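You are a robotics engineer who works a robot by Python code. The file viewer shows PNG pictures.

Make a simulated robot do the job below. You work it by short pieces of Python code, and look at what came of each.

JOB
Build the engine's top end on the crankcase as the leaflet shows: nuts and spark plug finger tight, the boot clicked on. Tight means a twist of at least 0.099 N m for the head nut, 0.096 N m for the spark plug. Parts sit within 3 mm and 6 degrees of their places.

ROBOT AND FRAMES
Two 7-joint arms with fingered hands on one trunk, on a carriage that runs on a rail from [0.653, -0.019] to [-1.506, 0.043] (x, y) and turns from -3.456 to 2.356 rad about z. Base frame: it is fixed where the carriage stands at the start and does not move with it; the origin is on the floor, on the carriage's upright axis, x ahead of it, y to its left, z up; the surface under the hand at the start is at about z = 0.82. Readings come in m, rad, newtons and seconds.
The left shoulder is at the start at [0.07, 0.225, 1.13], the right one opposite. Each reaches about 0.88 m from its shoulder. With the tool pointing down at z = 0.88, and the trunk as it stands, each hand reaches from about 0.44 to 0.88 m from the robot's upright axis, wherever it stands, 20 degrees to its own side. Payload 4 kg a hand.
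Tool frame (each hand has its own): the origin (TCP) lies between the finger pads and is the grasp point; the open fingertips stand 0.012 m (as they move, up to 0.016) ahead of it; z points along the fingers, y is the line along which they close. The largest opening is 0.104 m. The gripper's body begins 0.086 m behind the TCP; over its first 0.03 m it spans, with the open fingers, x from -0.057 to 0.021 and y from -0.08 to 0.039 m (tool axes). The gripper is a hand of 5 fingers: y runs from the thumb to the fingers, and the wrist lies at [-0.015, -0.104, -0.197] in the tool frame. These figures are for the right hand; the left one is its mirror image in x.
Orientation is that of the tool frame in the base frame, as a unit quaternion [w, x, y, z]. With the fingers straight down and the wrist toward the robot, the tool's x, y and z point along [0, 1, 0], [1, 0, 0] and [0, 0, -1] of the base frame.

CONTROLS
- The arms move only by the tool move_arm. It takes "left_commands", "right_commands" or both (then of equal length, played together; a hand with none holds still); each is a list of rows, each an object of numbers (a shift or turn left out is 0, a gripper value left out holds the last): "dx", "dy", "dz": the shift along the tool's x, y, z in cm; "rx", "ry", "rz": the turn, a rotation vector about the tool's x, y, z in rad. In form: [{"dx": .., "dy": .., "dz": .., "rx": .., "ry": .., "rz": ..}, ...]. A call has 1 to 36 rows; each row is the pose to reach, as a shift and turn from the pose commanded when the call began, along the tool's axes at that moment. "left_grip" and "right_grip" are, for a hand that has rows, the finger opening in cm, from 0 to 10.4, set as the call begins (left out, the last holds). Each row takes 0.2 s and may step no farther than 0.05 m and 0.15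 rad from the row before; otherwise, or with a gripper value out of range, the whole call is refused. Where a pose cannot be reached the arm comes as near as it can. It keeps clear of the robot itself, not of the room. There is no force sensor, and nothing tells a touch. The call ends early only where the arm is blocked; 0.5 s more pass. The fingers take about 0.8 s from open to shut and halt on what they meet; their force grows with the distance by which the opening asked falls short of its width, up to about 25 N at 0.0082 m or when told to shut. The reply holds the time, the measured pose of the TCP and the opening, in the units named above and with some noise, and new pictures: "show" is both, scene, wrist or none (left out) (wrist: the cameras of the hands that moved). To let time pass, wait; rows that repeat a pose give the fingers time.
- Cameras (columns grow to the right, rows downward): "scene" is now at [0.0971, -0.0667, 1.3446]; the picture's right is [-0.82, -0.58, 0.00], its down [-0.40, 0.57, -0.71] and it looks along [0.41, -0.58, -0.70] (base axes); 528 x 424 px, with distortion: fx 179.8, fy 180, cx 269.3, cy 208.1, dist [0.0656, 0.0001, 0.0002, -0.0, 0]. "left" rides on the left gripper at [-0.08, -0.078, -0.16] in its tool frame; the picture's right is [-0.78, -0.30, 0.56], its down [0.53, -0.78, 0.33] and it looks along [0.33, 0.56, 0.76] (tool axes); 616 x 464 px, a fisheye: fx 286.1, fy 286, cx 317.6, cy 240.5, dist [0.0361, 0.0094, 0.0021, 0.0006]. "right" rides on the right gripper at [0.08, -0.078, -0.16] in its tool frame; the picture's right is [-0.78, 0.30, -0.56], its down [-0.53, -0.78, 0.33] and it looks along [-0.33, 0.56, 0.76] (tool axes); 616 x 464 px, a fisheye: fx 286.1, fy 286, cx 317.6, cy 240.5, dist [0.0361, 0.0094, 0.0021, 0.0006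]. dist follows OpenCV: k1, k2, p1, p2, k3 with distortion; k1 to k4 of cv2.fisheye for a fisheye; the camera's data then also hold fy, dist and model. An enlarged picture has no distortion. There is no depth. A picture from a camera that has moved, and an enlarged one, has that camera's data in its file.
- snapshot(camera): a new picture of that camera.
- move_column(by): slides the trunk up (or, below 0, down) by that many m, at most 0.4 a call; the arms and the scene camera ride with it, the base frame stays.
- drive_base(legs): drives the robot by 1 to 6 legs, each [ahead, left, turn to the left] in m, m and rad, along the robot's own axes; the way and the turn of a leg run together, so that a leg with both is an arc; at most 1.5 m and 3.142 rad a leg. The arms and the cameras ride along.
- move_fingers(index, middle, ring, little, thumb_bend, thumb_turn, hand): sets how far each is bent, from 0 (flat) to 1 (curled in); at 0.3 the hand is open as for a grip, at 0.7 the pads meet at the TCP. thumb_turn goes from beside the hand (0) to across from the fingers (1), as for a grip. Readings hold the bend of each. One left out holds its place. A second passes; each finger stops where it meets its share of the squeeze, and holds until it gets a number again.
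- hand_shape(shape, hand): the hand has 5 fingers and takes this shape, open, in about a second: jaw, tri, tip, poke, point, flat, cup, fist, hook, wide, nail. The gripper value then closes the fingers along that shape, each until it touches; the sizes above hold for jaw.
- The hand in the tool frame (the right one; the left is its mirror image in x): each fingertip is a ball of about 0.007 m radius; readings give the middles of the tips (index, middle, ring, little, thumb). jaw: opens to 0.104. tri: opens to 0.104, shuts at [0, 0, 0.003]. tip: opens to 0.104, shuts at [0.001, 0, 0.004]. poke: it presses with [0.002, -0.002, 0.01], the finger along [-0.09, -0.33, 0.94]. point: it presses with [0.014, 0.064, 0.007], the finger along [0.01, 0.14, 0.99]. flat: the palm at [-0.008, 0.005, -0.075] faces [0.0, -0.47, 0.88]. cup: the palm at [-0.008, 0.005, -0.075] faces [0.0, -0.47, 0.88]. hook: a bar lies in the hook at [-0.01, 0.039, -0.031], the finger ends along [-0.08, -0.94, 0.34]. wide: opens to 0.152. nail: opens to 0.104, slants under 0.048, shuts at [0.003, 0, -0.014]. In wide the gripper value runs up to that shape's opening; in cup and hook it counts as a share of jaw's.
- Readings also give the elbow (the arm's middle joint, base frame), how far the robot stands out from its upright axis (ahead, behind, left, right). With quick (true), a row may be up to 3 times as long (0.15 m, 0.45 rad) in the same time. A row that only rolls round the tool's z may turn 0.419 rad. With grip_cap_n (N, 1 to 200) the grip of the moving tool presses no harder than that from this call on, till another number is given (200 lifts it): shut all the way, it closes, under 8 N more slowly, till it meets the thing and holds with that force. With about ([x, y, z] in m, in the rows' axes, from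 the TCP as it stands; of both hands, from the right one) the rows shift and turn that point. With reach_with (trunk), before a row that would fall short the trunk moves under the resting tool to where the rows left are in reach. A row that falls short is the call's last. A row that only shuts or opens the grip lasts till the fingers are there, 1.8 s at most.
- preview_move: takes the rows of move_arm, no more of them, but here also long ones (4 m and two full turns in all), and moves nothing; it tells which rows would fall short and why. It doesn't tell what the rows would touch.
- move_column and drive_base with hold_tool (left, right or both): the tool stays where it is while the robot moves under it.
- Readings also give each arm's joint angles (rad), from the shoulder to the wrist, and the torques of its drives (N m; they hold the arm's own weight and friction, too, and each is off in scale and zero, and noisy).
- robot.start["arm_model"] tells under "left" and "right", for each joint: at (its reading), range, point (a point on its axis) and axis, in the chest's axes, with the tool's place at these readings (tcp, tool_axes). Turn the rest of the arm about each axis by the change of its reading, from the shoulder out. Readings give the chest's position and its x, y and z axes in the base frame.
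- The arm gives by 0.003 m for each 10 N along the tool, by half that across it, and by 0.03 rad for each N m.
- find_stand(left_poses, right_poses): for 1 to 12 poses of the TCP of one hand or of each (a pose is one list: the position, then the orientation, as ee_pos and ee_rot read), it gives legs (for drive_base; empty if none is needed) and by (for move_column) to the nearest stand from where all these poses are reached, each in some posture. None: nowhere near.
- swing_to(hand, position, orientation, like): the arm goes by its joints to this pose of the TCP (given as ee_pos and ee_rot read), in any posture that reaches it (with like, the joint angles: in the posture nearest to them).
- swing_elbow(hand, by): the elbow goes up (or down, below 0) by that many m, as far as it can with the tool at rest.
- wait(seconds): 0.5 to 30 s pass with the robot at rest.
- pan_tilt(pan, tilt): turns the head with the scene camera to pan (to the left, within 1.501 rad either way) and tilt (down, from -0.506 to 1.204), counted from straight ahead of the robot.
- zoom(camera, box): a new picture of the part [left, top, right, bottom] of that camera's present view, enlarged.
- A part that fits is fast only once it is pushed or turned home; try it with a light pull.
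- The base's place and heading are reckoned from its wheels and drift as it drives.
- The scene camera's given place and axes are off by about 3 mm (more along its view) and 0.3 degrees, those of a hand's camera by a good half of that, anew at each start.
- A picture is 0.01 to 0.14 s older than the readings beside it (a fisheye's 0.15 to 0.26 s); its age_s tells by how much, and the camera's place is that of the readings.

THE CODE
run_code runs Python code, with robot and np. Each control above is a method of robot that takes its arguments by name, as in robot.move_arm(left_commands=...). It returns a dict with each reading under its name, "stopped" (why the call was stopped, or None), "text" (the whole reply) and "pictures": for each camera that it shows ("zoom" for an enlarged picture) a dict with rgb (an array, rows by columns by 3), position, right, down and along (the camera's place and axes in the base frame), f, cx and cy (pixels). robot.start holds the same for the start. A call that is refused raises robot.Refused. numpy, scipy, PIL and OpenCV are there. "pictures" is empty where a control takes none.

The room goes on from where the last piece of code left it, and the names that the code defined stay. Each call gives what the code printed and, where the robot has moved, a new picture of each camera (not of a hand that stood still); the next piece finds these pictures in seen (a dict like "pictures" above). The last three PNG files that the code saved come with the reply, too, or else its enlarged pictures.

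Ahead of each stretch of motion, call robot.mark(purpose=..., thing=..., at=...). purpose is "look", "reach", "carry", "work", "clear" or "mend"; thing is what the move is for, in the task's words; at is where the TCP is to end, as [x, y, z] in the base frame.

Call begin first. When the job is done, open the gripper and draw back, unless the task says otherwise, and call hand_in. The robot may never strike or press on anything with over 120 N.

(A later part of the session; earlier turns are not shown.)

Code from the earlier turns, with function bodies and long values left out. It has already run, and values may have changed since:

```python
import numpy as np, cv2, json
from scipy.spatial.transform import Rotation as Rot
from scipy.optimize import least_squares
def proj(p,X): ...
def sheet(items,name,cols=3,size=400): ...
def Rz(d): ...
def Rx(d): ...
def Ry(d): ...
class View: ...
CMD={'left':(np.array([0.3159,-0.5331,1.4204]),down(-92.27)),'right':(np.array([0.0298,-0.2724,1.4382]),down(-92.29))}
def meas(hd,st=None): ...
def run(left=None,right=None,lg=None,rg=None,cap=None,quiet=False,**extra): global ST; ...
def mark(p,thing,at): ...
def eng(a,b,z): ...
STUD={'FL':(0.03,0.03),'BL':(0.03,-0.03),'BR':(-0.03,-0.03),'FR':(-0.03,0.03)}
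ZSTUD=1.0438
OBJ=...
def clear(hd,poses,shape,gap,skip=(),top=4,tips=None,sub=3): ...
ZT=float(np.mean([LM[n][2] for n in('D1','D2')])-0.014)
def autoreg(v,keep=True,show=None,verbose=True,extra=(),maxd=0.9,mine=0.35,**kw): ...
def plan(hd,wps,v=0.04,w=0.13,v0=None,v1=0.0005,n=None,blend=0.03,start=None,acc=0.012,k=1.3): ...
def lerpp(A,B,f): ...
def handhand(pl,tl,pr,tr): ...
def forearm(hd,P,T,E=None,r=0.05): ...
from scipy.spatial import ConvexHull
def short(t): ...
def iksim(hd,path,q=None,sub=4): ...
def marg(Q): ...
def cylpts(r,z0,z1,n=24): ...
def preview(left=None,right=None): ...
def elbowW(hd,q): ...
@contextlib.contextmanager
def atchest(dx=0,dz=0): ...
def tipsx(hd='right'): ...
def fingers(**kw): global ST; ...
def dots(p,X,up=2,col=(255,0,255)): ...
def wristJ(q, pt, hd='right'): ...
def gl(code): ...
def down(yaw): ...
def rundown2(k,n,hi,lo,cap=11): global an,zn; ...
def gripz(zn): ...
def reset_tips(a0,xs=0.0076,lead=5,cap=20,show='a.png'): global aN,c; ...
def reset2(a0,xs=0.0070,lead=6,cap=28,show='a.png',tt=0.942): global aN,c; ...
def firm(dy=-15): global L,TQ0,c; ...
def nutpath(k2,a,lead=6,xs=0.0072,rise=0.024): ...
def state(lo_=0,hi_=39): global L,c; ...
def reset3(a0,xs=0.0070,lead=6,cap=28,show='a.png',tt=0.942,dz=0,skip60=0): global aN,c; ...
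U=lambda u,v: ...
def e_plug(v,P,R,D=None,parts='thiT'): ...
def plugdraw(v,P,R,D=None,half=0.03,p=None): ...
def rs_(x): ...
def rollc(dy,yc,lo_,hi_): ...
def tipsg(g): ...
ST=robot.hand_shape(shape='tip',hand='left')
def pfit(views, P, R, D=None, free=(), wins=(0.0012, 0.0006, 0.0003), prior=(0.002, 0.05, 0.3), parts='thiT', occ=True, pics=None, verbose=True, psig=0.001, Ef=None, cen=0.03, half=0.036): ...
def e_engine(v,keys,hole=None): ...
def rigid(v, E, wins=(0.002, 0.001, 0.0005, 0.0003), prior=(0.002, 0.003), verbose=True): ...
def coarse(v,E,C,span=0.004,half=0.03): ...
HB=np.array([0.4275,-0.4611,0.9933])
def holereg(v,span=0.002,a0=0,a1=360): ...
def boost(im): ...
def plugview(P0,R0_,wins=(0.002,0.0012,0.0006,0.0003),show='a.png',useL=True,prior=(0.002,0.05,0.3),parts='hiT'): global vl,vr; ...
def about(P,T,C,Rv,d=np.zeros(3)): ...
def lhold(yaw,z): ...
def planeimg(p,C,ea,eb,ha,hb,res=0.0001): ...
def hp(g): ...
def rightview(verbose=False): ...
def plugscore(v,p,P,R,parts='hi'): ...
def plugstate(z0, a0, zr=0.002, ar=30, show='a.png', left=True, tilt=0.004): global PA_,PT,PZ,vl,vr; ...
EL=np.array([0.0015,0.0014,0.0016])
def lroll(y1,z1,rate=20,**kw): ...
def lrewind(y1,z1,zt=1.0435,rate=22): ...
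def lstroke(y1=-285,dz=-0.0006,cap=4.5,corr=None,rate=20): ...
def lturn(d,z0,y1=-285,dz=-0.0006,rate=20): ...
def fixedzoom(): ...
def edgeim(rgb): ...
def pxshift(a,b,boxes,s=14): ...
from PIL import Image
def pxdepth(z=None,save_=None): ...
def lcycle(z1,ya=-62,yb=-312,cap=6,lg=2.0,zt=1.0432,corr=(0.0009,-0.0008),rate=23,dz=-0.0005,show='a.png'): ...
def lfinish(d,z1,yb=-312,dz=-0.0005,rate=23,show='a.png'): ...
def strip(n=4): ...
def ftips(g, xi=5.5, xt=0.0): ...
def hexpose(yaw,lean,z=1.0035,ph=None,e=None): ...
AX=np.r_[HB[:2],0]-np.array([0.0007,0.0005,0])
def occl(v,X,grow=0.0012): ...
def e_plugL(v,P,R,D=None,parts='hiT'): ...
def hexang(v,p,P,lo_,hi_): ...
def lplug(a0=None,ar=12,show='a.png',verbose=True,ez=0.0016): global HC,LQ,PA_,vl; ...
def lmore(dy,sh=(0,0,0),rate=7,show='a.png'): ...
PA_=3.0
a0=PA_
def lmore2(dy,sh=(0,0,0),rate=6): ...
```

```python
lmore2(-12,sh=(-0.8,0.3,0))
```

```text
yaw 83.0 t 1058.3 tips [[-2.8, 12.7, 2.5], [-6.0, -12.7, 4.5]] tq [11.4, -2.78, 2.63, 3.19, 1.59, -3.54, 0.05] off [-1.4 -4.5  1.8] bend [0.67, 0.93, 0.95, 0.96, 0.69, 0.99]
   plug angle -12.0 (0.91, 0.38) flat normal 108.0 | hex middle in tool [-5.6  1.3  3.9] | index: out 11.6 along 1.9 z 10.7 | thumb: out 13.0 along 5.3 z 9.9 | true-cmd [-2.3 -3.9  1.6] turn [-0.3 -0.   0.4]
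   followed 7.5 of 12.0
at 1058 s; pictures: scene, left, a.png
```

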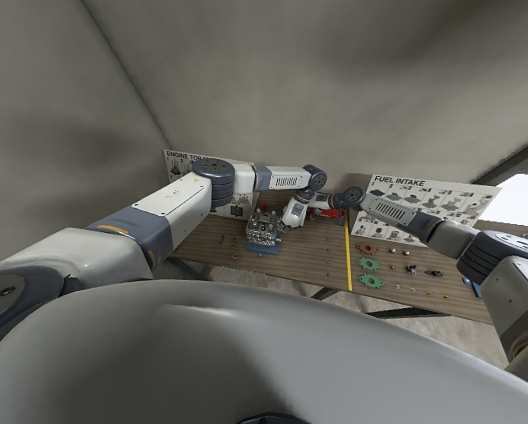

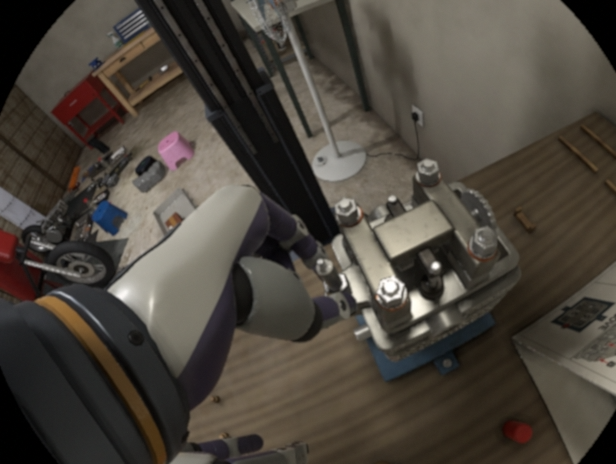

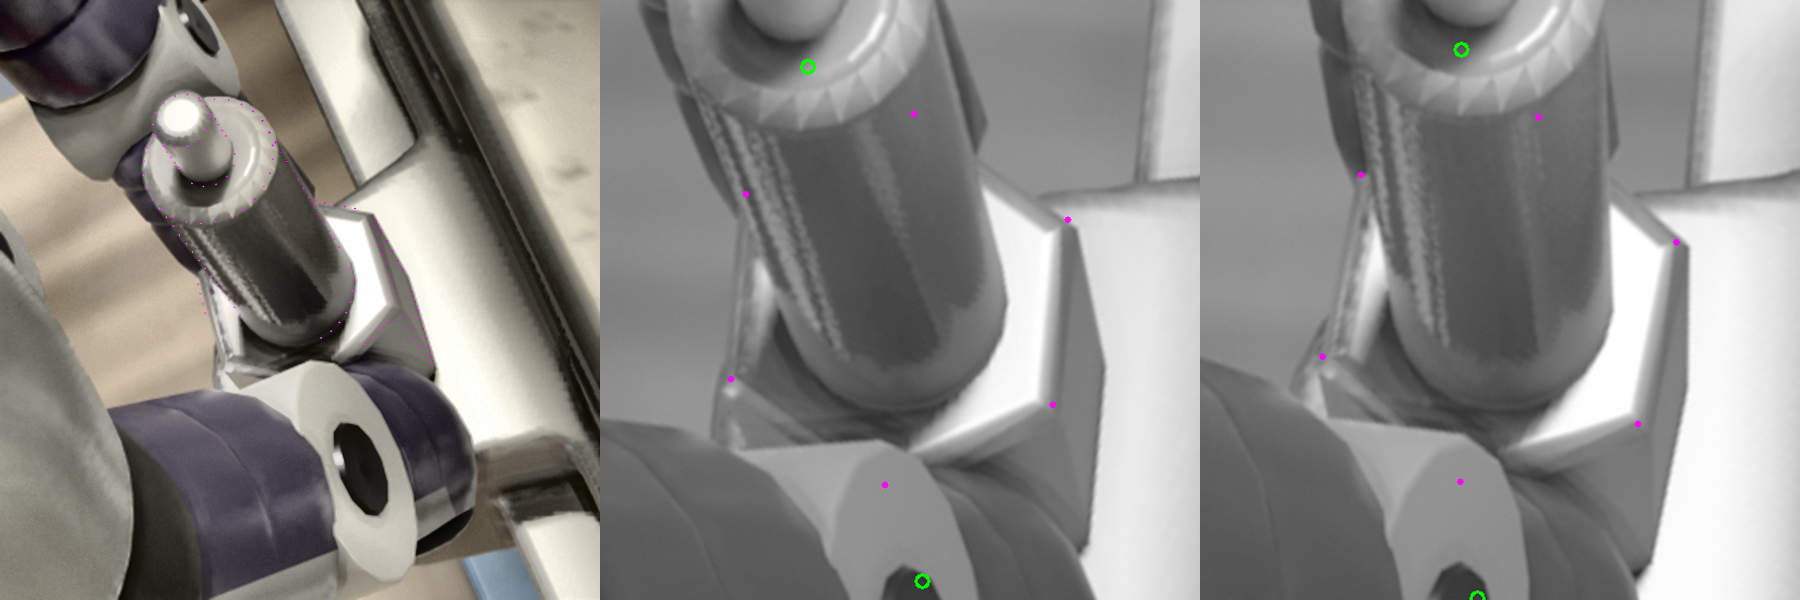

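```python
P,T=CMD['left']; C=np.r_[AX[:2],P[2]]
def qat(yaw):
    path=[(C+Rz((yaw-83)*f)@(P-C),Rz((yaw-83)*f)@T) for f in np.linspace(0.2,1,5)]; return iksim('left',path)[0][-1]
free=lambda y: np.array([np.interp(y,[60,121,128],v) for v in ([0.46,0.88,0.93],[-1.2,-0.72,-0.71],[-0.07,-0.06,-0.06])])
for nm,y,tq in [('r1 close',128,[1.05,-2.02,0.15]),('r1 114',114,[0.59,-2.28,0.14]),('r1 114 turn',114,[0.97,-1.13,-0.08]),('r1 100',100,[0.83,-1.52,-0.19]),('r1 84',84,[0.47,-2.03,-0.13]),('r1 72',72,[0.12,-1.71,-0.17]),('r1 72b',72,[0.25,-1.6,-0.21]),
    ('r2 close',121,[1.73,-1.66,0.15]),('r2 close2',121,[1.73,-1.12,0.1]),('A',107,[1.75,-3.1,0.34]),('B',107,[2.03,-1.54,0.06]),('C',95,[1.88,-2.51,-0.01]),('D',83,[1.59,-3.54,0.05])]:
    q=qat(y); J=wristJ(q,np.array([-0.006,0.001,0.0035]),'left')[4:]; d=np.array(tq)-free(y)
    x=np.linalg.solve(J[:,[0,1,5]],-d); x2=np.linalg.lstsq(J[:,[0,1]],-d-J[:,5]*(-0.1),rcond=None)[0]
    print(nm,'Fx,Fy,Mz',x.round(3),'with Mz -0.1:',x2.round(1))
print(np.round(J,3))
```

```text
r1 close Fx,Fy,Mz [ 5.855 -0.359 -0.013] with Mz -0.1: [ 5.7 -0.4]
r1 114 Fx,Fy,Mz [ 6.651  0.063 -0.052] with Mz -0.1: [6.6 0.1]
r1 114 turn Fx,Fy,Mz [ 1.268 -0.915 -0.101] with Mz -0.1: [ 1.3 -0.9]
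r1 100 Fx,Fy,Mz [ 1.946 -1.28  -0.275] with Mz -0.1: [ 2.3 -1.4]
r1 84 Fx,Fy,Mz [ 3.728 -1.562 -0.284] with Mz -0.1: [ 4.  -1.7]
r1 72 Fx,Fy,Mz [ 2.737  0.219 -0.249] with Mz -0.1: [3.  0.1]
r1 72b Fx,Fy,Mz [ 1.978  0.023 -0.268] with Mz -0.1: [ 2.2 -0.1]
r2 close Fx,Fy,Mz [ 4.194 -4.547 -0.025] with Mz -0.1: [ 4.  -4.6]
r2 close2 Fx,Fy,Mz [ 1.9   -4.397  0.021] with Mz -0.1: [ 1.7 -4.4]
A Fx,Fy,Mz [ 9.102 -7.56  -0.073] with Mz -0.1: [ 9.1 -7.6]
B Fx,Fy,Mz [ 2.003 -7.011 -0.086] with Mz -0.1: [ 2. -7.]
C Fx,Fy,Mz [ 4.351 -8.473 -0.31 ] with Mz -0.1: [ 4.7 -8.6]
D Fx,Fy,Mz [  7.238 -10.482  -0.407] with Mz -0.1: [  7.7 -10.7]
[[ 0.112  0.172 -0.079 -0.851  0.521 -0.066]
 [ 0.197 -0.084  0.065  0.472  0.704 -0.531]
 [-0.037  0.017 -0.013  0.    -0.602 -0.799]]
at 1058 s; pictures: none, as the robot has not moved
```

```python
lmore2(-12,sh=(0.6,-1.5,0))
```

```text
yaw 71.0 t 1059.2 tips [[-2.8, 12.7, 2.5], [-1.3, -9.9, 2.9]] tq [13.53, 0.48, 2.69, 2.07, 0.51, -3.4, 0.27] off [-4.7 -1.9  1.5] bend [0.67, 0.93, 0.95, 0.96, 0.69, 1.0]
   plug angle -10.0 (0.88, 0.42) flat normal 110.0 | hex middle in tool [-8.3  1.8  4.7] | index: out 12.2 along 2.2 z 10.5 | thumb: out 4.6 along 12.9 z 9.8 | true-cmd [-4.9 -1.5  1.6] turn [-0.3  0.1  0.2]
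   followed -2.0 of 12.0
at 1059 s; pictures: scene, left, a.png
```

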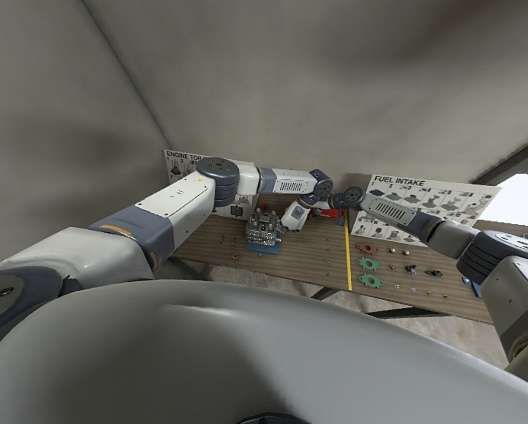

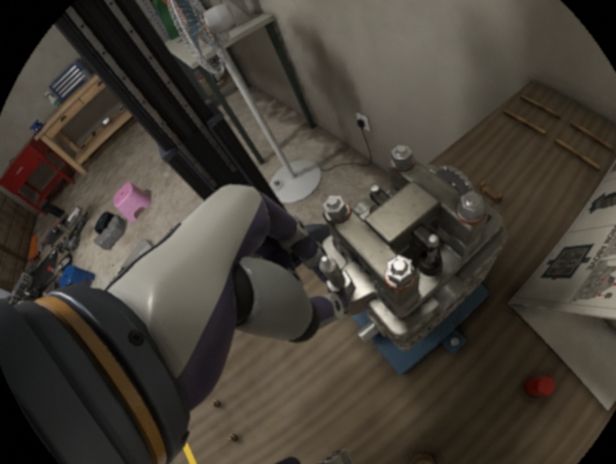

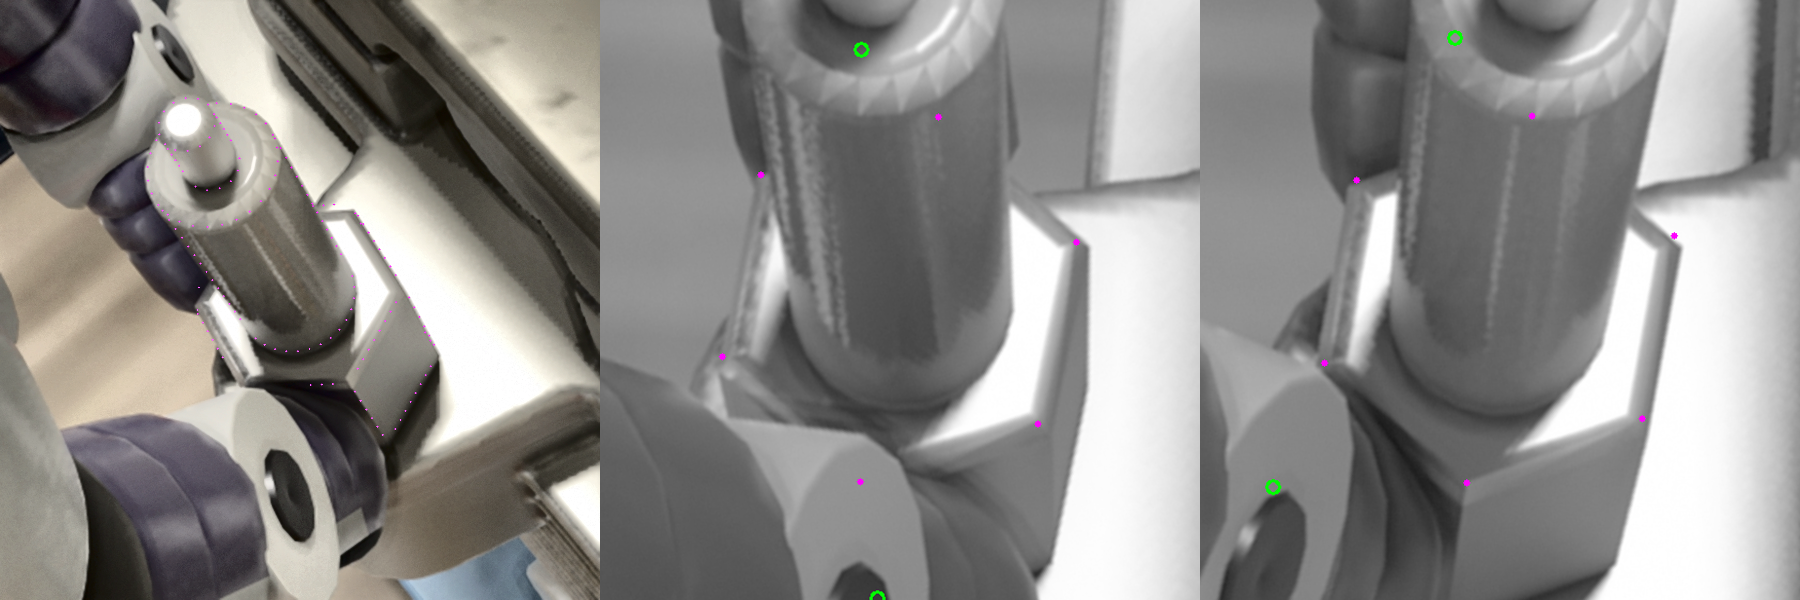

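```python
mark('clear','spark plug',CMD['left'][0]+EL)
fingers(hand='left',index=0.615,thumb_bend=0.605)
print(ST['left_joint torques'],np.round((meas('left')[0]-CMD['left'][0])*1000,1))
lplug(-8,ar=14)
```

```text
{'hand': 'left', 'index': 0.615, 'thumb_bend': 0.605} t 1060.4 None gap 0.0258 shape fingers tips [[-5.7, 19.0, 3.2], [-1.4, -20.8, 2.8]] hand off (tool) [-0.7 -0.2 -1.6] tq [0.5, -1.15, -0.03] bend [0.6, 0.93, 0.95, 0.96, 0.6, 1.0]
[14.6, -4.77, 4.83, 2.0, 0.5, -1.15, -0.03] [ 0.1 -0.2  1.8]
   plug angle -9.5 (0.88, 0.38) flat normal 110.5 | hex middle in tool [-5.4 -0.8  3.6] | index: out 15.2 along 12.7 z 11.0 | thumb: out 12.9 along 15.8 z 10.2 | true-cmd [-1.2  0.   1.8] turn [-0.2  0.   0.1]
at 1060 s; pictures: scene, left, a.png
```

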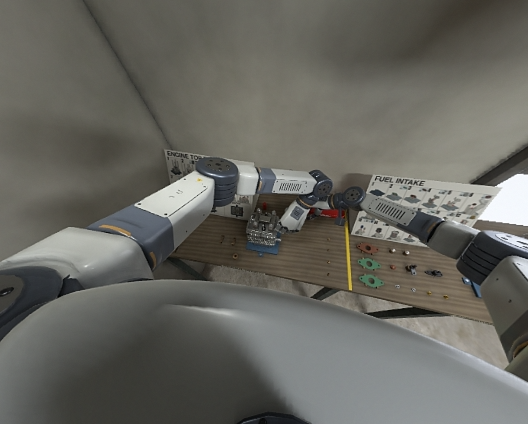

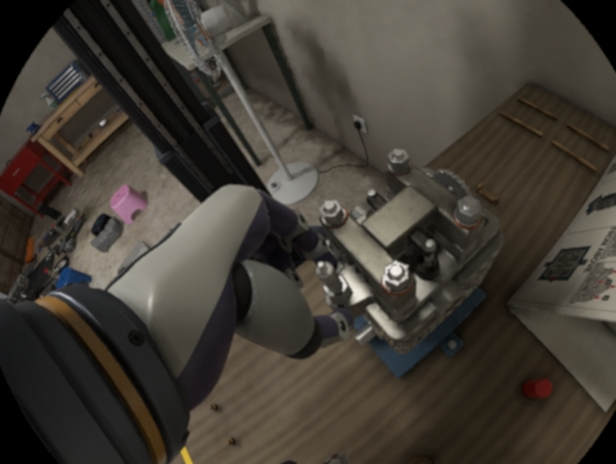

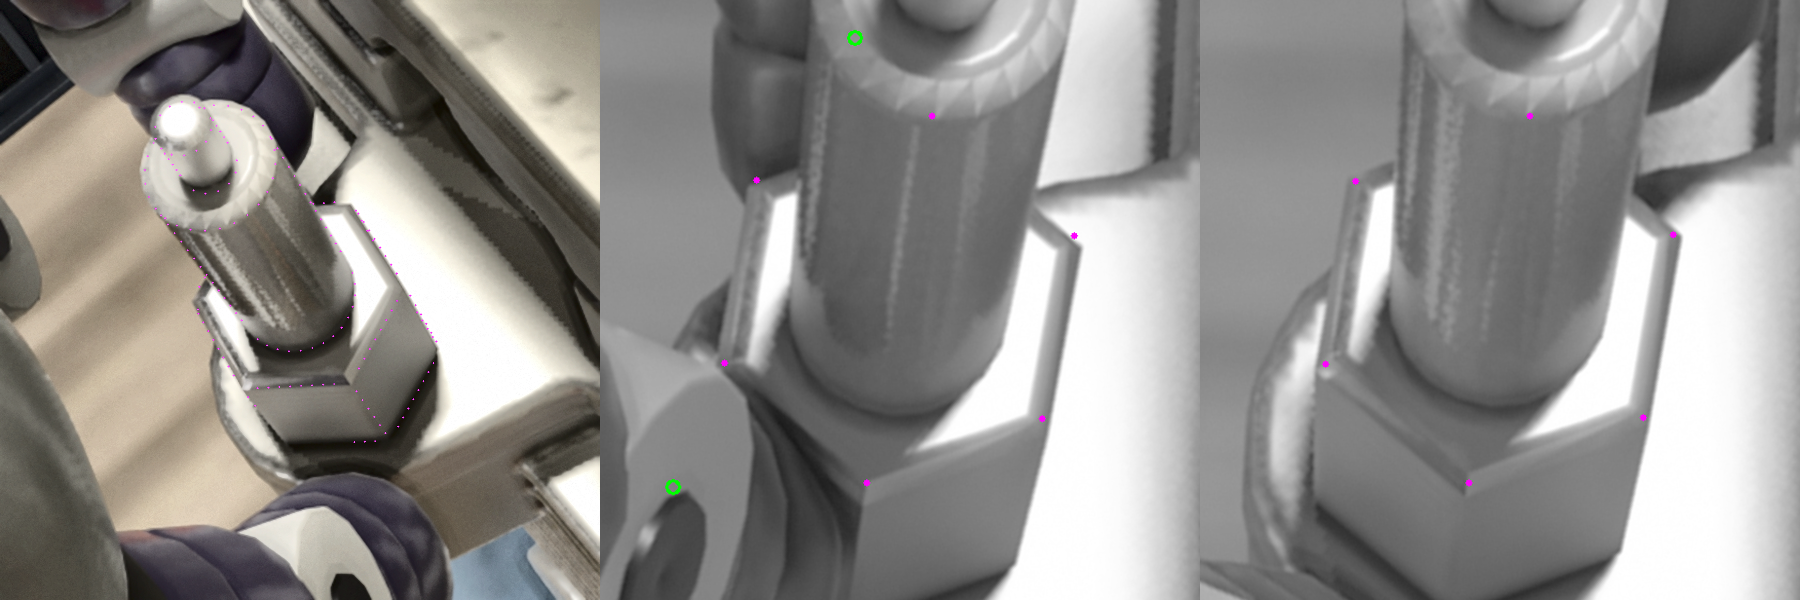

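```python
PA_=-9.5
vl=View('left'); print(coarse(vl,e_engine(vl,['BR']),eng(*STUD['BR'],ZSTUD-0.006),span=0.006,half=0.03)); vr=View('right')
B0=np.array([0.52,-0.643,0.84])
pl=vl.look(B0,0.04); pr=vr.look(B0,0.04)
print(vl.o,vr.o)
cyl=np.array([B0*[1,1,0]+[0.009*np.cos(a),0.009*np.sin(a),z] for z in (0.8191,0.862) for a in np.linspace(0,6.28,40)])
sheet([boost(dots(pl,cyl)),boost(dots(pr,cyl))],'a.png',2,800)
```

```text
(array([0.9, 0.8, 0.5]), 0.48)
[ 0.4189 -0.5392  1.1828] [ 0.2389 -0.4509  1.1092]
at 1060 s; pictures: a.png
```

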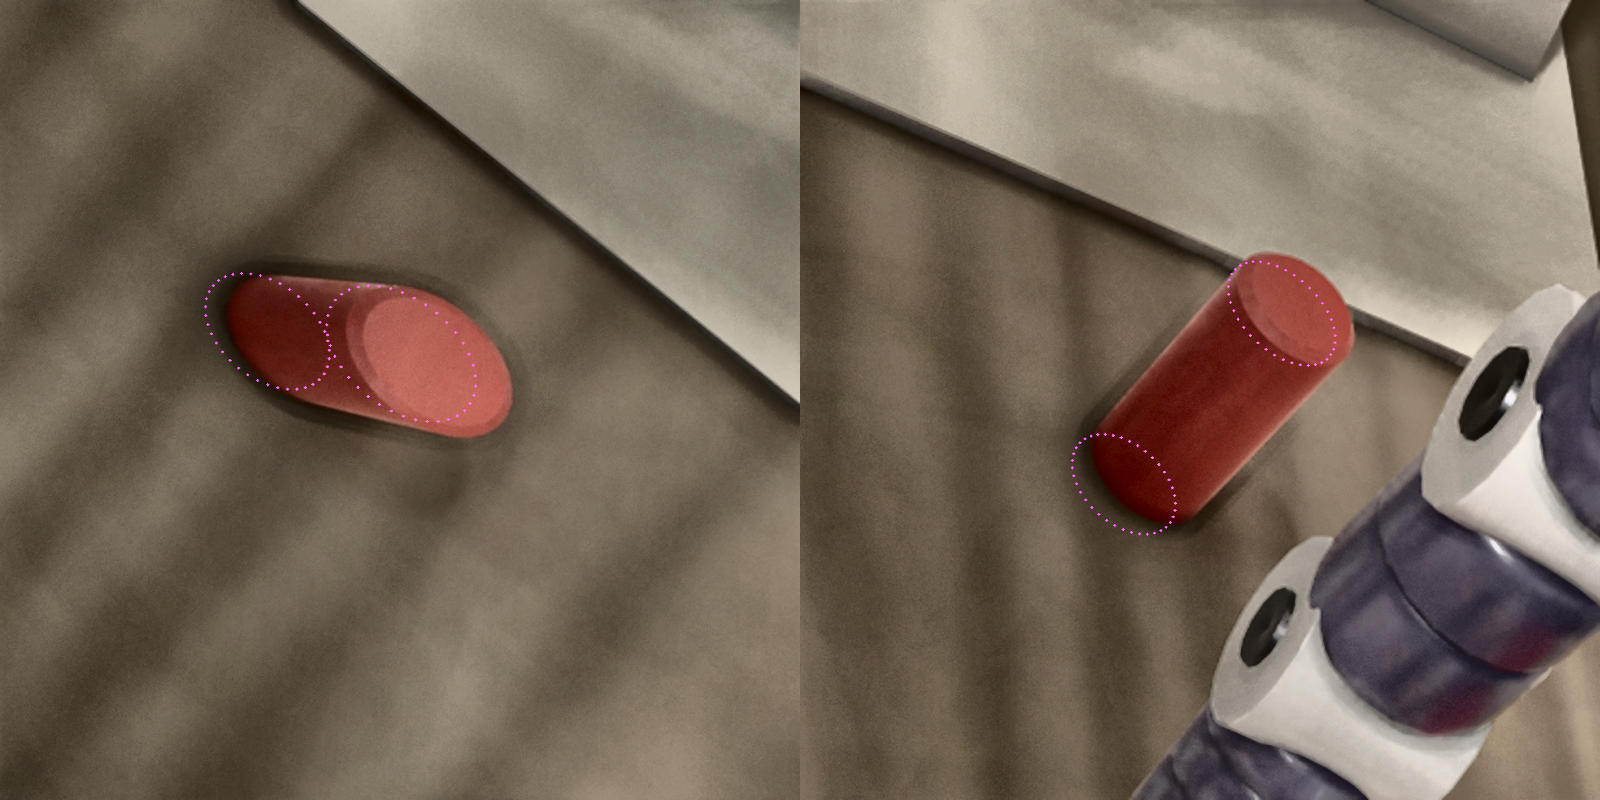

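```python
for v in (vl,vr):
    try: autoreg(v,keep=False,win=.004,mine=.3)
    except Exception as e: print(v.cam,'reg fail',e)
def redmask(p):
    I=p['rgb'].astype(np.float32); I=cv2.GaussianBlur(I,(0,0),1.0); return (I[...,0]-I[...,1])/(I[...,0]+I[...,1]+12)
def bootpts(r,h,c=0.0012): return np.r_[cylpts(r,0.0006,h-c,48),cylpts(r-c,h,h,48)[:48],cylpts(r-0.0006,0,0,48)[:48]]
def redfit(views,P,R,r,h,free=('xy','r','h'),half=0.04,thr=0.2,show='a.png',prior=None):
    pics=[v.look(P+R[:,2]*h/2,half) for v in views]; Cs=[]
    for p in pics:
        m=(redmask(p)>thr).astype(np.uint8); n,lab,st,_=cv2.connectedComponentsWithStats(m); m=(lab==1+st[1:,4].argmax()).astype(np.uint8); c=max(cv2.findContours(m,cv2.RETR_EXTERNAL,cv2.CHAIN_APPROX_NONE)[0],key=len)[:,0].astype(float)
        pur=cv2.dilate(((cv2.GaussianBlur(p['rgb'][...,2].astype(np.float32),(0,0),2)>cv2.GaussianBlur(p['rgb'][...,1].astype(np.float32),(0,0),2)*1.06+1)&(m==0)).astype(np.uint8),np.ones((9,9),np.uint8)) if prior is not None else m*0
        Cs.append(c[pur[c[:,1].astype(int),c[:,0].astype(int)]==0][::3])
    def pose(x): Rn=Rot.from_rotvec([x[3],x[4],0]).as_matrix()@R; return P+x[:3]+(R-Rn)[:,2]*h/2,Rn,r+x[5],h+x[6]
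    pri=np.array(prior if prior is not None else [0.02,0.02,1e-5,1e-4,1e-4,0.003,0.01])
    def res(x,raw=False):
        Pn,Rn,rn,hn=pose(x); W=Pn+bootpts(rn,hn)@Rn.T; out=[]
        for p,c in zip(pics,Cs):
            eq=ConvexHull(proj(p,W)).equations; s=np.linalg.norm(Pn-np.array(p['position']))/p['f']; out.append(((c@eq[:,:2].T+eq[:,2]).max(1)+0.5)*s)
        e=np.concatenate(out); return e if raw else np.r_[e/0.00015,3*x/pri]
    x=np.zeros(7)
    for fs in (10,2,1): x=least_squares(res,x,loss='cauchy',f_scale=fs,x_scale=[1e-3]*3+[1e-2]*2+[1e-3]*2).x
    Pn,Rn,rn,hn=pose(x); print('boot foot',Pn.round(4),'axis',Rn[:,2].round(3),'r %.2f h %.1f med %.2f'%(rn*1e3,hn*1e3,np.median(abs(res(x,True)))*1e3))
    if show: sheet([boost(dots(p,Pn+bootpts(rn,hn)[:96]@Rn.T)) for p in pics],show,len(pics),800)
    return Pn,Rn,rn,hn
BP,BR_,RB,HBO=redfit([vl,vr],np.array([0.522,-0.646,ZT]),np.eye(3),0.0095,0.042)
import glob,os
print([f for f in glob.glob('*.png') if not f[0].isdigit()])
```

```text
left reg [-0.98 -0.68 -0.65 -0.13  0.08  0.55] {'sFL': 0.13, 'sBL': 0.12, 'sBR': 0.51, 'sFR': 0.14}
right reg [-0.85  1.15  0.12  0.34 -0.03 -0.  ] {'scF': 0.22, 'hold': 0.07}
boot foot [ 0.5223 -0.6458  0.8191] axis [0. 0. 1.] r 10.31 h 42.8 med 0.26
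['zref.png', 'a.png', 'c.png', 'b.png']
at 1060 s; pictures: a.png
```

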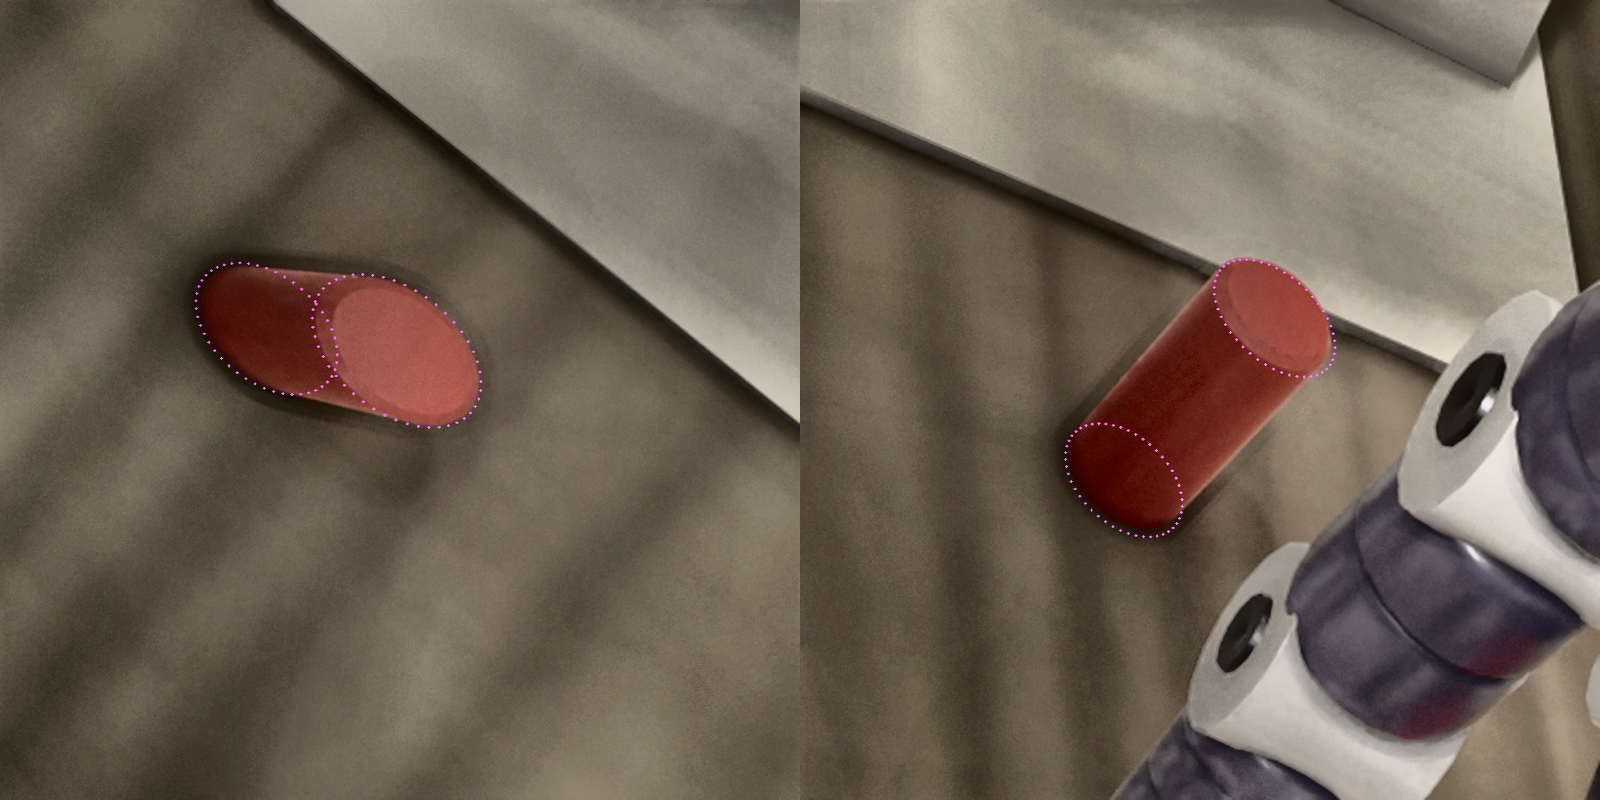

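```python
BP,BR_,RB,HBO=redfit([vl,vr],BP,np.eye(3),0.0098,0.042,thr=0.28,show=None)
o=OBJ['leaflet']; Cq,Rq,Hq=o[1],o[2],o[3]
vs=View('scene'); ims=[]
for v in (vr,vs,vl):
    try:
        C_=Cq+Rq[:,0]*(-0.11)+Rq[:,2]*(-0.06); p=v.look(C_,0.13)
        A,B=np.meshgrid(np.arange(0.02,-0.22,-0.0003),np.arange(0.04,-0.155,-0.0003)); X=Cq+A[...,None]*Rq[:,0]+B[...,None]*Rq[:,2]+0.003*Rq[:,1]
        uv=proj(p,X.reshape(-1,3)).astype(np.float32).reshape(*A.shape,2); ims.append(boost(cv2.remap(p['rgb'],uv[...,0],uv[...,1],cv2.INTER_CUBIC)))
    except Exception as e: print(v.cam,e)
Image.fromarray(np.hstack(ims[:2])).save('a.png')
```

```text
boot foot [ 0.5222 -0.6459  0.8191] axis [0. 0. 1.] r 10.09 h 42.8 med 0.26
at 1060 s; pictures: a.png
```

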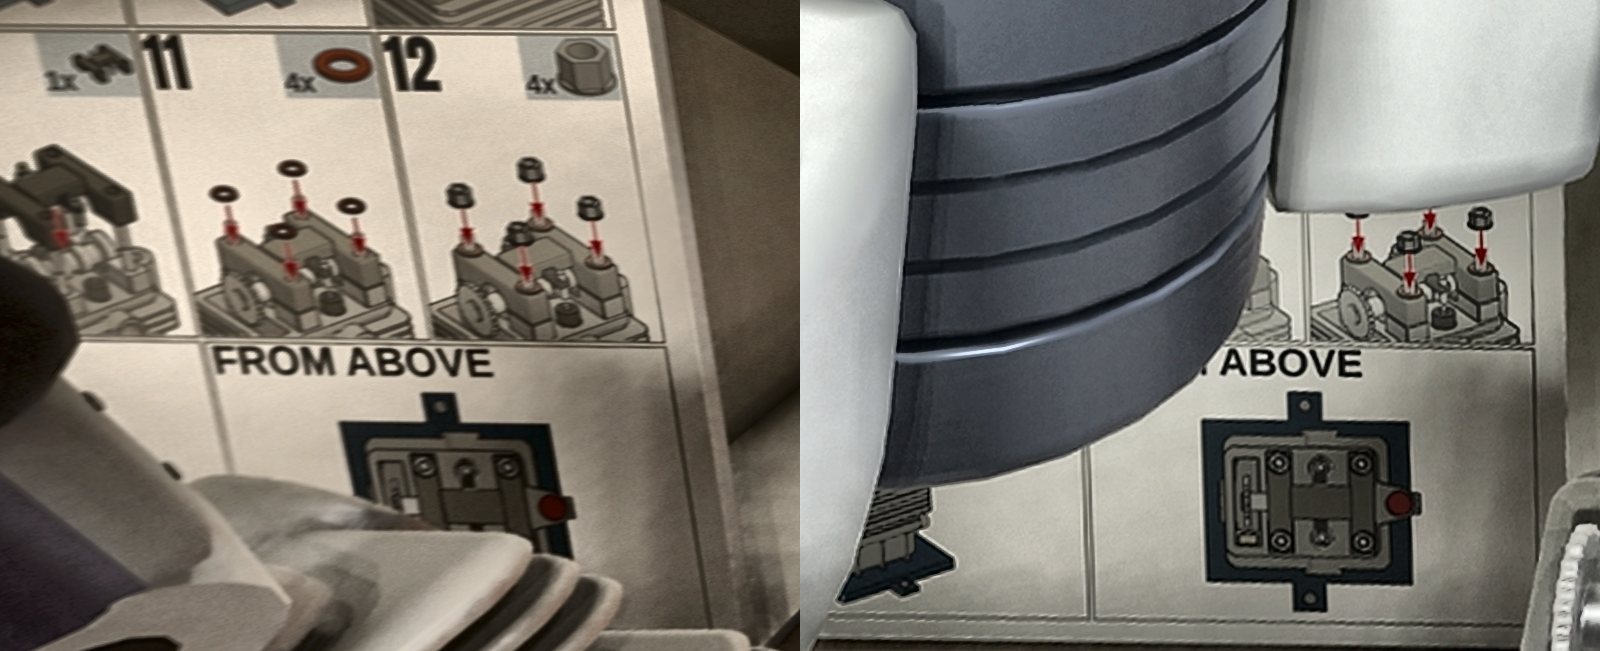

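```python
OBJ['boot']=('cyl',BP[:2].copy(),0.010,0.819,0.862)
ZG=ZT+0.034
def bootpose(yaw,pitch=0,lean=0,P=None): T=down(yaw)@Rx(pitch)@Ry(lean); return (np.r_[BP[:2],ZG] if P is None else P)-T@np.array([0,0,0.0035]),T
for hd in ('left','right'):
    for yaw in (-100,-80,-60,-40,-20,0,20,40,70,100,130,160,-170,-140):
        p=bootpose(yaw); up=(p[0]+[0,0,0.25],p[1]); 
        c=clear(hd,[p],'tri',0.04,skip=('boot','table'),top=2)
        if c[0][0]<-5: print(hd,yaw,'hand hits',c); continue
        y0=71 if hd=='left' else -18; yy=yaw if (hd=='right' or yaw>0 and yaw<140) else yaw
        ys=np.linspace(y0,yaw if (hd=='right' or -20<yaw) else yaw+360,8); path=[(CMD[hd][0]+(up[0]-CMD[hd][0])*(i+1)/8+[0,0,0.0],down(y)) for i,y in enumerate(ys)]+[(p[0]+[0,0,z],p[1]) for z in (0.2,0.15,0.1,0.05,0)]
        Q,w_=iksim(hd,path); print(hd,yaw,c,'ik err',w_,'margin',marg(Q[-1:]).min(),Q[-1].round(2),forearm(hd,*p,E=elbowW(hd,Q[-1]))[:2])
```

```text
@contextlib.contextmanager
left -100 hand hits [(-5.1, 'leaflet', 'palm'), (8.7, 'railL', 'wrist')]
left -80 hand hits [(-9.2, 'nutBL', 'wrist'), (-7.7, 'leaflet', 'palm')]
left -60 hand hits [(-13.3, 'leaflet', 'palm'), (5.8, 'nutBL', 'wrist')]
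left -40 [(-2.5, 'leaflet', 'f3'), (18.1, 'nutBR', 'wrist')] ik err 0.0001 margin 0.48 [ 0.82  0.08 -1.34  0.67  0.25 -1.19  1.87] [(3, 'nutBR'), (4, 'nutBL')]
left -20 [(5.4, 'leaflet', 'f2'), (49.1, 'railR', 'wrist')] ik err 0.0032 margin 0.15 [ 0.89 -0.18 -1.23  0.18  0.27 -1.18  2.02] [(17, 'nutBR'), (17, 'studBR')]
left 0 [(3.9, 'leaflet', 'f1'), (56.6, 'backwall', 'camera')] ik err 0.2956 margin 0.01 [ 1.45  0.21 -1.85  1.4   1.48 -1.77 -2.99] [(68, 'nutBR'), (70, 'studBR')]
left 20 [(5.0, 'leaflet', 'f1'), (35.6, 'backwall', 'camera')] ik err 0.2669 margin 0.02 [ 1.03  0.24 -1.61  1.05  1.29 -1.65 -2.98] [(58, 'nutBL'), (58, 'studBL')]
left 40 [(7.7, 'leaflet', 'f0'), (27.1, 'backwall', 'camera')] ik err 0.1338 margin 0.01 [ 0.97  0.14 -1.57  0.84  1.02 -1.6  -2.99] [(57, 'backwall'), (62, 'nutBL')]
left 70 [(2.9, 'leaflet', 'camera'), (20.8, 'backwall', 'wrist')] ik err 0.0941 margin -0.0 [ 1.08  0.04 -1.83  0.44  1.64 -1.48 -3.  ] [(21, 'backwall'), (41, 'leaflet')]
left 100 hand hits [(-28.6, 'leaflet', 'camera'), (9.8, 'backwall', 'wrist')]
left 130 hand hits [(-49.3, 'leaflet', 'wrist'), (27.0, 'backwall', 'wrist')]
left 160 hand hits [(-34.6, 'leaflet', 'wrist'), (67.6, 'backwall', 'wrist')]
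left -170 hand hits [(-21.3, 'leaflet', 'palm'), (36.1, 'headtop', 'camera')]
left -140 hand hits [(-10.8, 'leaflet', 'palm'), (6.1, 'railL', 'camera')]
right -100 hand hits [(-8.2, 'nutBL', 'wrist'), (-5.4, 'railL', 'wrist')]
right -80 [(1.1, 'nutBL', 'wrist'), (1.9, 'railL', 'wrist')] ik err 0.0264 margin -0.0 [ 0.94 -0.41 -2.17  0.25  0.94 -0.47  1.19] [(-8, 'nutBR'), (-8, 'studBR')]
right -60 [(13.9, 'nutBR', 'wrist'), (15.7, 'headtop', 'camera')] ik err 0.0234 margin 0.01 [ 0.92 -0.39 -2.05  0.15  1.44 -0.3   0.29] [(0, 'nutBR'), (2, 'studBR')]
right -40 [(5.4, 'railL', 'camera'), (7.5, 'nutBL', 'camera')] ik err 0.0327 margin 0.06 [ 0.97 -0.34 -2.17  0.19  2.32 -0.32 -0.7 ] [(27, 'nutBR'), (29, 'studBR')]
right -20 [(7.6, 'leaflet', 'f0'), (15.8, 'headport', 'camera')] ik err 0.0572 margin 0.21 [ 1.02 -0.19 -1.97  0.44  2.24 -0.41 -1.04] [(60, 'nutBR'), (62, 'railR')]
right 0 [(6.5, 'leaflet', 'f0'), (37.4, 'headport', 'camera')] ik err 0.0724 margin 0.06 [ 0.89 -0.34 -0.53  0.15  1.   -0.82 -1.57] [(70, 'nutBR'), (72, 'studBR')]
right 20 [(4.7, 'leaflet', 'f1'), (62.5, 'backwall', 'wrist')] ik err 0.0975 margin 0.06 [ 1.05 -0.32 -2.29  0.16  2.8  -0.91 -1.88] [(62, 'backwall'), (86, 'nutBR')]
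right 40 [(-3.6, 'leaflet', 'palm'), (34.4, 'backwall', 'wrist')] ik err 0.1348 margin 0.13 [ 0.99 -0.27 -1.3   0.21  1.65 -1.11 -1.85] [(34, 'backwall'), (68, 'leaflet')]
right 70 hand hits [(-9.2, 'leaflet', 'f3'), (11.3, 'backwall', 'wrist')]
right 100 hand hits [(-32.3, 'leaflet', 'wrist'), (15.8, 'backwall', 'wrist')]
right 130 hand hits [(-40.6, 'leaflet', 'wrist'), (27.3, 'backwall', 'camera')]
right 160 hand hits [(-18.4, 'leaflet', 'camera'), (38.2, 'backwall', 'camera')]
right -170 hand hits [(-26.7, 'leaflet', 'camera'), (69.3, 'head', 'palm')]
right -140 [(12.9, 'leaflet', 'camera'), (37.5, 'head', 'wrist')] ik err 0.2167 margin 0.01 [ 0.64 -0.39 -0.85  0.61 -0.39 -1.26  1.81] [(-6, 'studBL'), (-5, 'nutBL')]
at 1060 s; pictures: none, as the robot has not moved
```

```python
print(OBJ['leaflet']); out=[]
for hd in ('left','right'):
    for yaw in range(-120,61,10):
        for lean in (-50,-40,-30,-20,-10,0,10,20,30,40,50):
            p=bootpose(yaw,0,lean); c=clear(hd,[p,(p[0]+[0,0,0.04],p[1])],'tip',0.034,tips=tipsg(0.034),skip=('boot','table'),top=1,sub=2)[0]
            if c[0]>15: out.append((hd,yaw,lean,c))
print(len(out))
res=[]
for hd,yaw,lean,c in out:
    p=bootpose(yaw,0,lean)
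    for dz in (0,-0.06):
        with atchest(dz=dz):
            st=(CMD[hd][0]+[0,0,dz],CMD[hd][1]); up=(p[0]+[-0.05,0.02,0.2 if hd=='left' else 0.1],p[1])
            path=[lerpp(st,up,f) for f in np.linspace(0.1,1,10)]+[lerpp(up,p,f) for f in np.linspace(0.2,1,5)]; Q,w_=iksim(hd,path,sub=2)
            if w_<0.002 and marg(Q).min()>0.08: res.append((hd,yaw,lean,dz,c,float(marg(Q[-1:]).min()),forearm(hd,*p,E=elbowW(hd,Q[-1]))[0],Q[-1].round(2).tolist())); break
for r in sorted(res,key=lambda r:(r[0],r[3],-min(r[4][0],r[6][0])))[:70]: print(r)
```

```text
('box', array([ 0.7875, -0.6553,  0.942 ]), array([[ 0.9996,  0.0226, -0.0164],
       [-0.0279,  0.8087, -0.5876],
       [ 0.    ,  0.5878,  0.809 ]]), array([0.215, 0.003, 0.152]))
81
('right', -70, 30, -0.06, (49.0, 'head', 'wrist'), 0.15, (47, 'head'), [0.96, -0.25, -1.65, 0.21, 2.23, -0.39, -0.39])
('right', -80, 40, -0.06, (39.2, 'head', 'wrist'), 0.27, (39, 'head'), [0.91, -0.13, -1.58, 0.41, 2.27, -0.24, -0.28])
('right', -90, 50, -0.06, (28.8, 'head', 'wrist'), 0.31, (31, 'head'), [0.76, -0.09, -1.24, 0.5, 2.19, -0.15, -0.36])
('right', 30, -50, -0.06, (24.7, 'leaflet', 'f1'), 0.13, (45, 'head'), [0.84, -0.2, -1.08, 0.28, 2.09, -0.7, -2.87])
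('right', -60, 10, -0.06, (24.5, 'railL', 'camera'), 0.13, (22, 'nutBR'), [1.03, -0.28, -1.87, 0.33, 1.65, -0.38, 0.09])
('right', 20, -40, -0.06, (15.7, 'leaflet', 'f1'), 0.25, (34, 'head'), [0.87, -0.15, -1.31, 0.45, 1.96, -0.53, -2.31])
at 1060 s; pictures: none, as the robot has not moved
```

```python
DZC=-0.07; YB,LB=-80,38
GB=bootpose(YB,0,LB); ER=np.array([0.0015,0.0017,-0.0015])
P0,T0=CMD['left']; PARK=(np.array([0.612,-0.468,1.045-DZC]),down(140))
wl=[(P0+[-0.002,0,0.03],T0,0.01),(P0+[0,0,0.075],down(80)@Ry(-12),0.03),(np.array([0.52,-0.465,1.112]),down(112)@Ry(-4),0.05),PARK]
psl=plan('left',wl,v=0.035,w=0.14,v0=0.006,acc=0.006)
HOV=(GB[0]+[-0.018,0,0.028-DZC]-ER,GB[1])
Pr,Tr=CMD['right']; wr=[(np.array([0.385,-0.625,0.965]),lerpp(CMD['right'],HOV,0.6)[1],0.06),HOV]
psr=plan('right',wr,v=0.03,w=0.13,v0=0.004,acc=0.006)
k0=max(4,len(psl)-len(psr)); psr=[CMD['right']]*k0+psr; N=max(len(psl),len(psr)); psl+=[psl[-1]]*(N-len(psl)); print(len(psl),k0)
tl=np.array(ST['left_fingertips'])*[-1,1,1]
print('left',clear('left',[(p[0]+[-0.001,0,0.0017],p[1]) for p in psl],'tip',0,tips=tl,top=4,skip=('boss',)))
print('right',clear('right',psr,'tip',0.034,tips=tipsg(0.034),top=4))
print('hands',min((handhand(a,tl,b,tipsg(0.034)),i) for i,(a,b) in enumerate(zip(psl,psr))))
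QL,wl_=iksim('left',psl); QR,wr_=iksim('right',psr); print(marg(QL),wl_,marg(QR),wr_)
print('forearms',min(forearm('left',*p,E=elbowW('left',q))[0] for p,q in zip(psl,QL)),min(forearm('right',*p,E=elbowW('right',q))[0] for p,q in zip(psr,QR)))
print(short(preview(left=psl,right=psr)))
low=[(HOV[0]+[0,0,DZC],HOV[1]),GB]; print('in',clear('right',[HOV]+low,'tip',0.034,tips=tipsg(0.034),top=4),'left low',clear('left',[(PARK[0]+[0,0,DZC],PARK[1])],'tip',0,tips=tl,top=2))
with atchest(dz=DZC):
    ONP=bootpose(YB,0,LB,P=np.r_[HB[:2],1.085]); way=[low[0],GB,(GB[0]+[0,0,0.06],GB[1]),(np.array([0.45,-0.60,1.03]),GB[1]),(np.array([0.425,-0.53,1.10]),GB[1]),ONP,(ONP[0]-[0,0,0.04],ONP[1])]
    path=[lerpp(a,b,f) for a,b in zip(way,way[1:]) for f in (0.25,0.5,0.75,1)]
    Q,w_=iksim('right',path,q=QR[-1]) ; print(marg(Q),w_,Q[3].round(2),Q[-1].round(2),elbowW('right',Q[-1]).round(3))
print(clear('right',path,'tip',0.02,tips=tipsg(0.02),top=4,skip=('boot',)),min(handhand((PARK[0]+[0,0,DZC],PARK[1]),tl,b,tipsg(0.034)) for b in path))
```

```text
19 4
left [(4.3, 'hex', 'f0'), (6.2, 'railR', 'f0'), (7.4, 'ins', 'f0'), (7.4, 'pedFR', 'f0')]
right [(58.1, 'leaflet', 'f0'), (78.0, 'railR', 'wrist'), (78.3, 'nutBR', 'wrist'), (81.4, 'studBR', 'wrist')]
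hands ((np.float64(48.0), 'wrist', 'wrist'), 0)
[1.73 0.4  0.83 0.86 0.91 0.1  0.81] 0.0 [1.81 0.4  0.47 0.74 0.46 1.45 1.86] 0.0
forearms (133, 'wall') (84, 'nutBR')
every row is in reach
in [(7.0, 'boot', 'thumb'), (26.9, 'table', 'f0'), (35.8, 'head', 'wrist'), (45.2, 'headtop', 'wrist')] left low [(52.9, 'sprocket', 'f0'), (59.1, 'headtop', 'f0')]
[ 0.94  0.31 -0.01  0.39  0.    1.37  2.68] 0.0103 [ 1.   -0.09 -1.87  0.54  2.33 -0.14 -0.06] [ 1.88  0.24 -2.58  2.07  2.86  0.64  0.09] [ 0.089 -0.392  1.454]
[(7.3, 'ins', 'f0'), (7.9, 'term', 'f0'), (12.8, 'nutBR', 'f0'), (14.4, 'railR', 'f0')] (np.float64(96.6), 'palm', 'camera')
at 1060 s; pictures: scene
```

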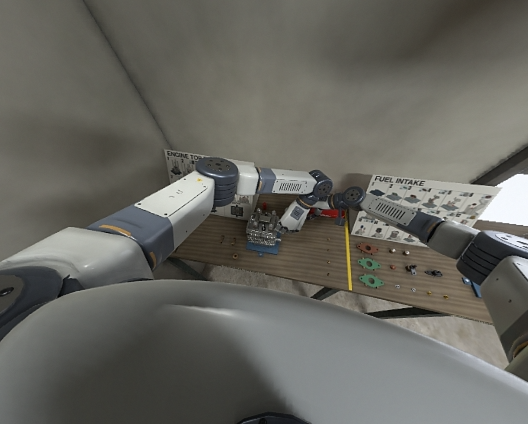

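```python
with atchest(dz=DZC):
    for yw in (-65,-50,-35,-20,-5):
        ONP=bootpose(yw,0,LB,P=np.r_[HB[:2],1.085]); Tm_=lambda f: down(YB+(yw-YB)*f)@Ry(LB)
        way=[low[0],GB,(GB[0]+[0,0,0.05],GB[1]),(np.array([0.455,-0.615,1.0]),Tm_(0.4)),(np.array([0.425,-0.53,1.095]),Tm_(0.85)),ONP,(ONP[0]-[0,0,0.04],ONP[1])]
        path=[lerpp(a,b,f) for a,b in zip(way,way[1:]) for f in (0.25,0.5,0.75,1)]
        Q,w_=iksim('right',path,q=QR[-1]) ; print(yw,marg(Q),w_,Q[-1].round(2),elbowW('right',Q[-1]).round(3),clear('right',path,'tip',0.018,tips=tipsg(0.018),top=2,skip=('boot','ins','term')),min(handhand((PARK[0]+[0,0,DZC],PARK[1]),tl,b,tipsg(0.034)) for b in path)[0])
```

```text
-65 [1.   0.31 0.03 0.5  0.31 1.67 2.74] 0.0 [ 1.86  0.31 -2.54  1.96  2.51  0.34  0.19] [ 0.066 -0.387  1.446] [(11.3, 'nutBR', 'f0'), (12.0, 'railR', 'f0')] 99.3
-50 [1.22 0.31 0.31 0.5  0.39 1.75 2.76] 0.0 [ 1.63  0.5  -2.21  1.8   2.27 -0.12  0.05] [ 0.011 -0.373  1.377] [(10.2, 'railR', 'f0'), (10.4, 'nutBR', 'f0')] 99.3
-35 [1.45 0.31 0.31 0.5  0.39 1.42 2.76] 0.0 [ 1.43  0.52 -1.91  1.63  2.3  -0.53 -0.24] [ 0.008 -0.367  1.321] [(9.2, 'railR', 'f0'), (10.4, 'nutBR', 'f0')] 98.8
-20 [1.54 0.31 0.31 0.5  0.39 1.14 2.52] 0.0 [ 1.35  0.43 -1.78  1.44  2.34 -0.85 -0.48] [ 0.036 -0.376  1.297] [(8.7, 'railR', 'f0'), (11.8, 'nutBR', 'f0')] 89.8
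-5 [1.57 0.31 0.31 0.5  0.39 0.86 2.32] 0.0 [ 1.33  0.3  -1.72  1.24  2.36 -1.13 -0.68] [ 0.077 -0.389  1.287] [(8.6, 'railR', 'f0'), (14.5, 'nutBR', 'f0')] 82.6
at 1060 s; pictures: none, as the robot has not moved
```

```python
mark('reach','boot',GB[0])
ok=run(left=psl,right=psr,rg=3.4,cap=200)
print(ST['right_shape'],ST['right_fingertips'],ST['right_finger_gap'])
```

```text
t 1064.7
left at [ 0.6121 -0.4673  1.1165] err mm [0.1 0.7 1.5] rot mrad [ 0. -0.  1.] gap 0.0253 q [1.196, 0.956, -1.424, 1.656, 1.993, -1.433, -1.625] elbow [0.8821, -0.3009, 1.3625] chest z 1.4383
right at [ 0.5025 -0.649   0.953 ] err mm [ 1.9 -1.1 -2.3] rot mrad [-2.   3.1 -3.6] gap 0.0353 q [1.159, -0.007, -2.105, 0.77, 2.363, -0.031, 0.169] elbow [0.1795, -0.3798, 1.2926] chest z 1.4383
  > left joints allow a turn about the tool's z of: [1.92, -3.84]
  > right joints allow a turn about the tool's z of: [0.175, 0.0]
tip [[-0.0001, 0.0243, 0.0041], [-0.0074, -0.0031, -0.0478], [-0.0242, -0.0068, -0.0563], [-0.0359, -0.0088, -0.0623], [0.0002, -0.025, 0.0025]] 0.0353
at 1065 s; pictures: scene, right, left
```

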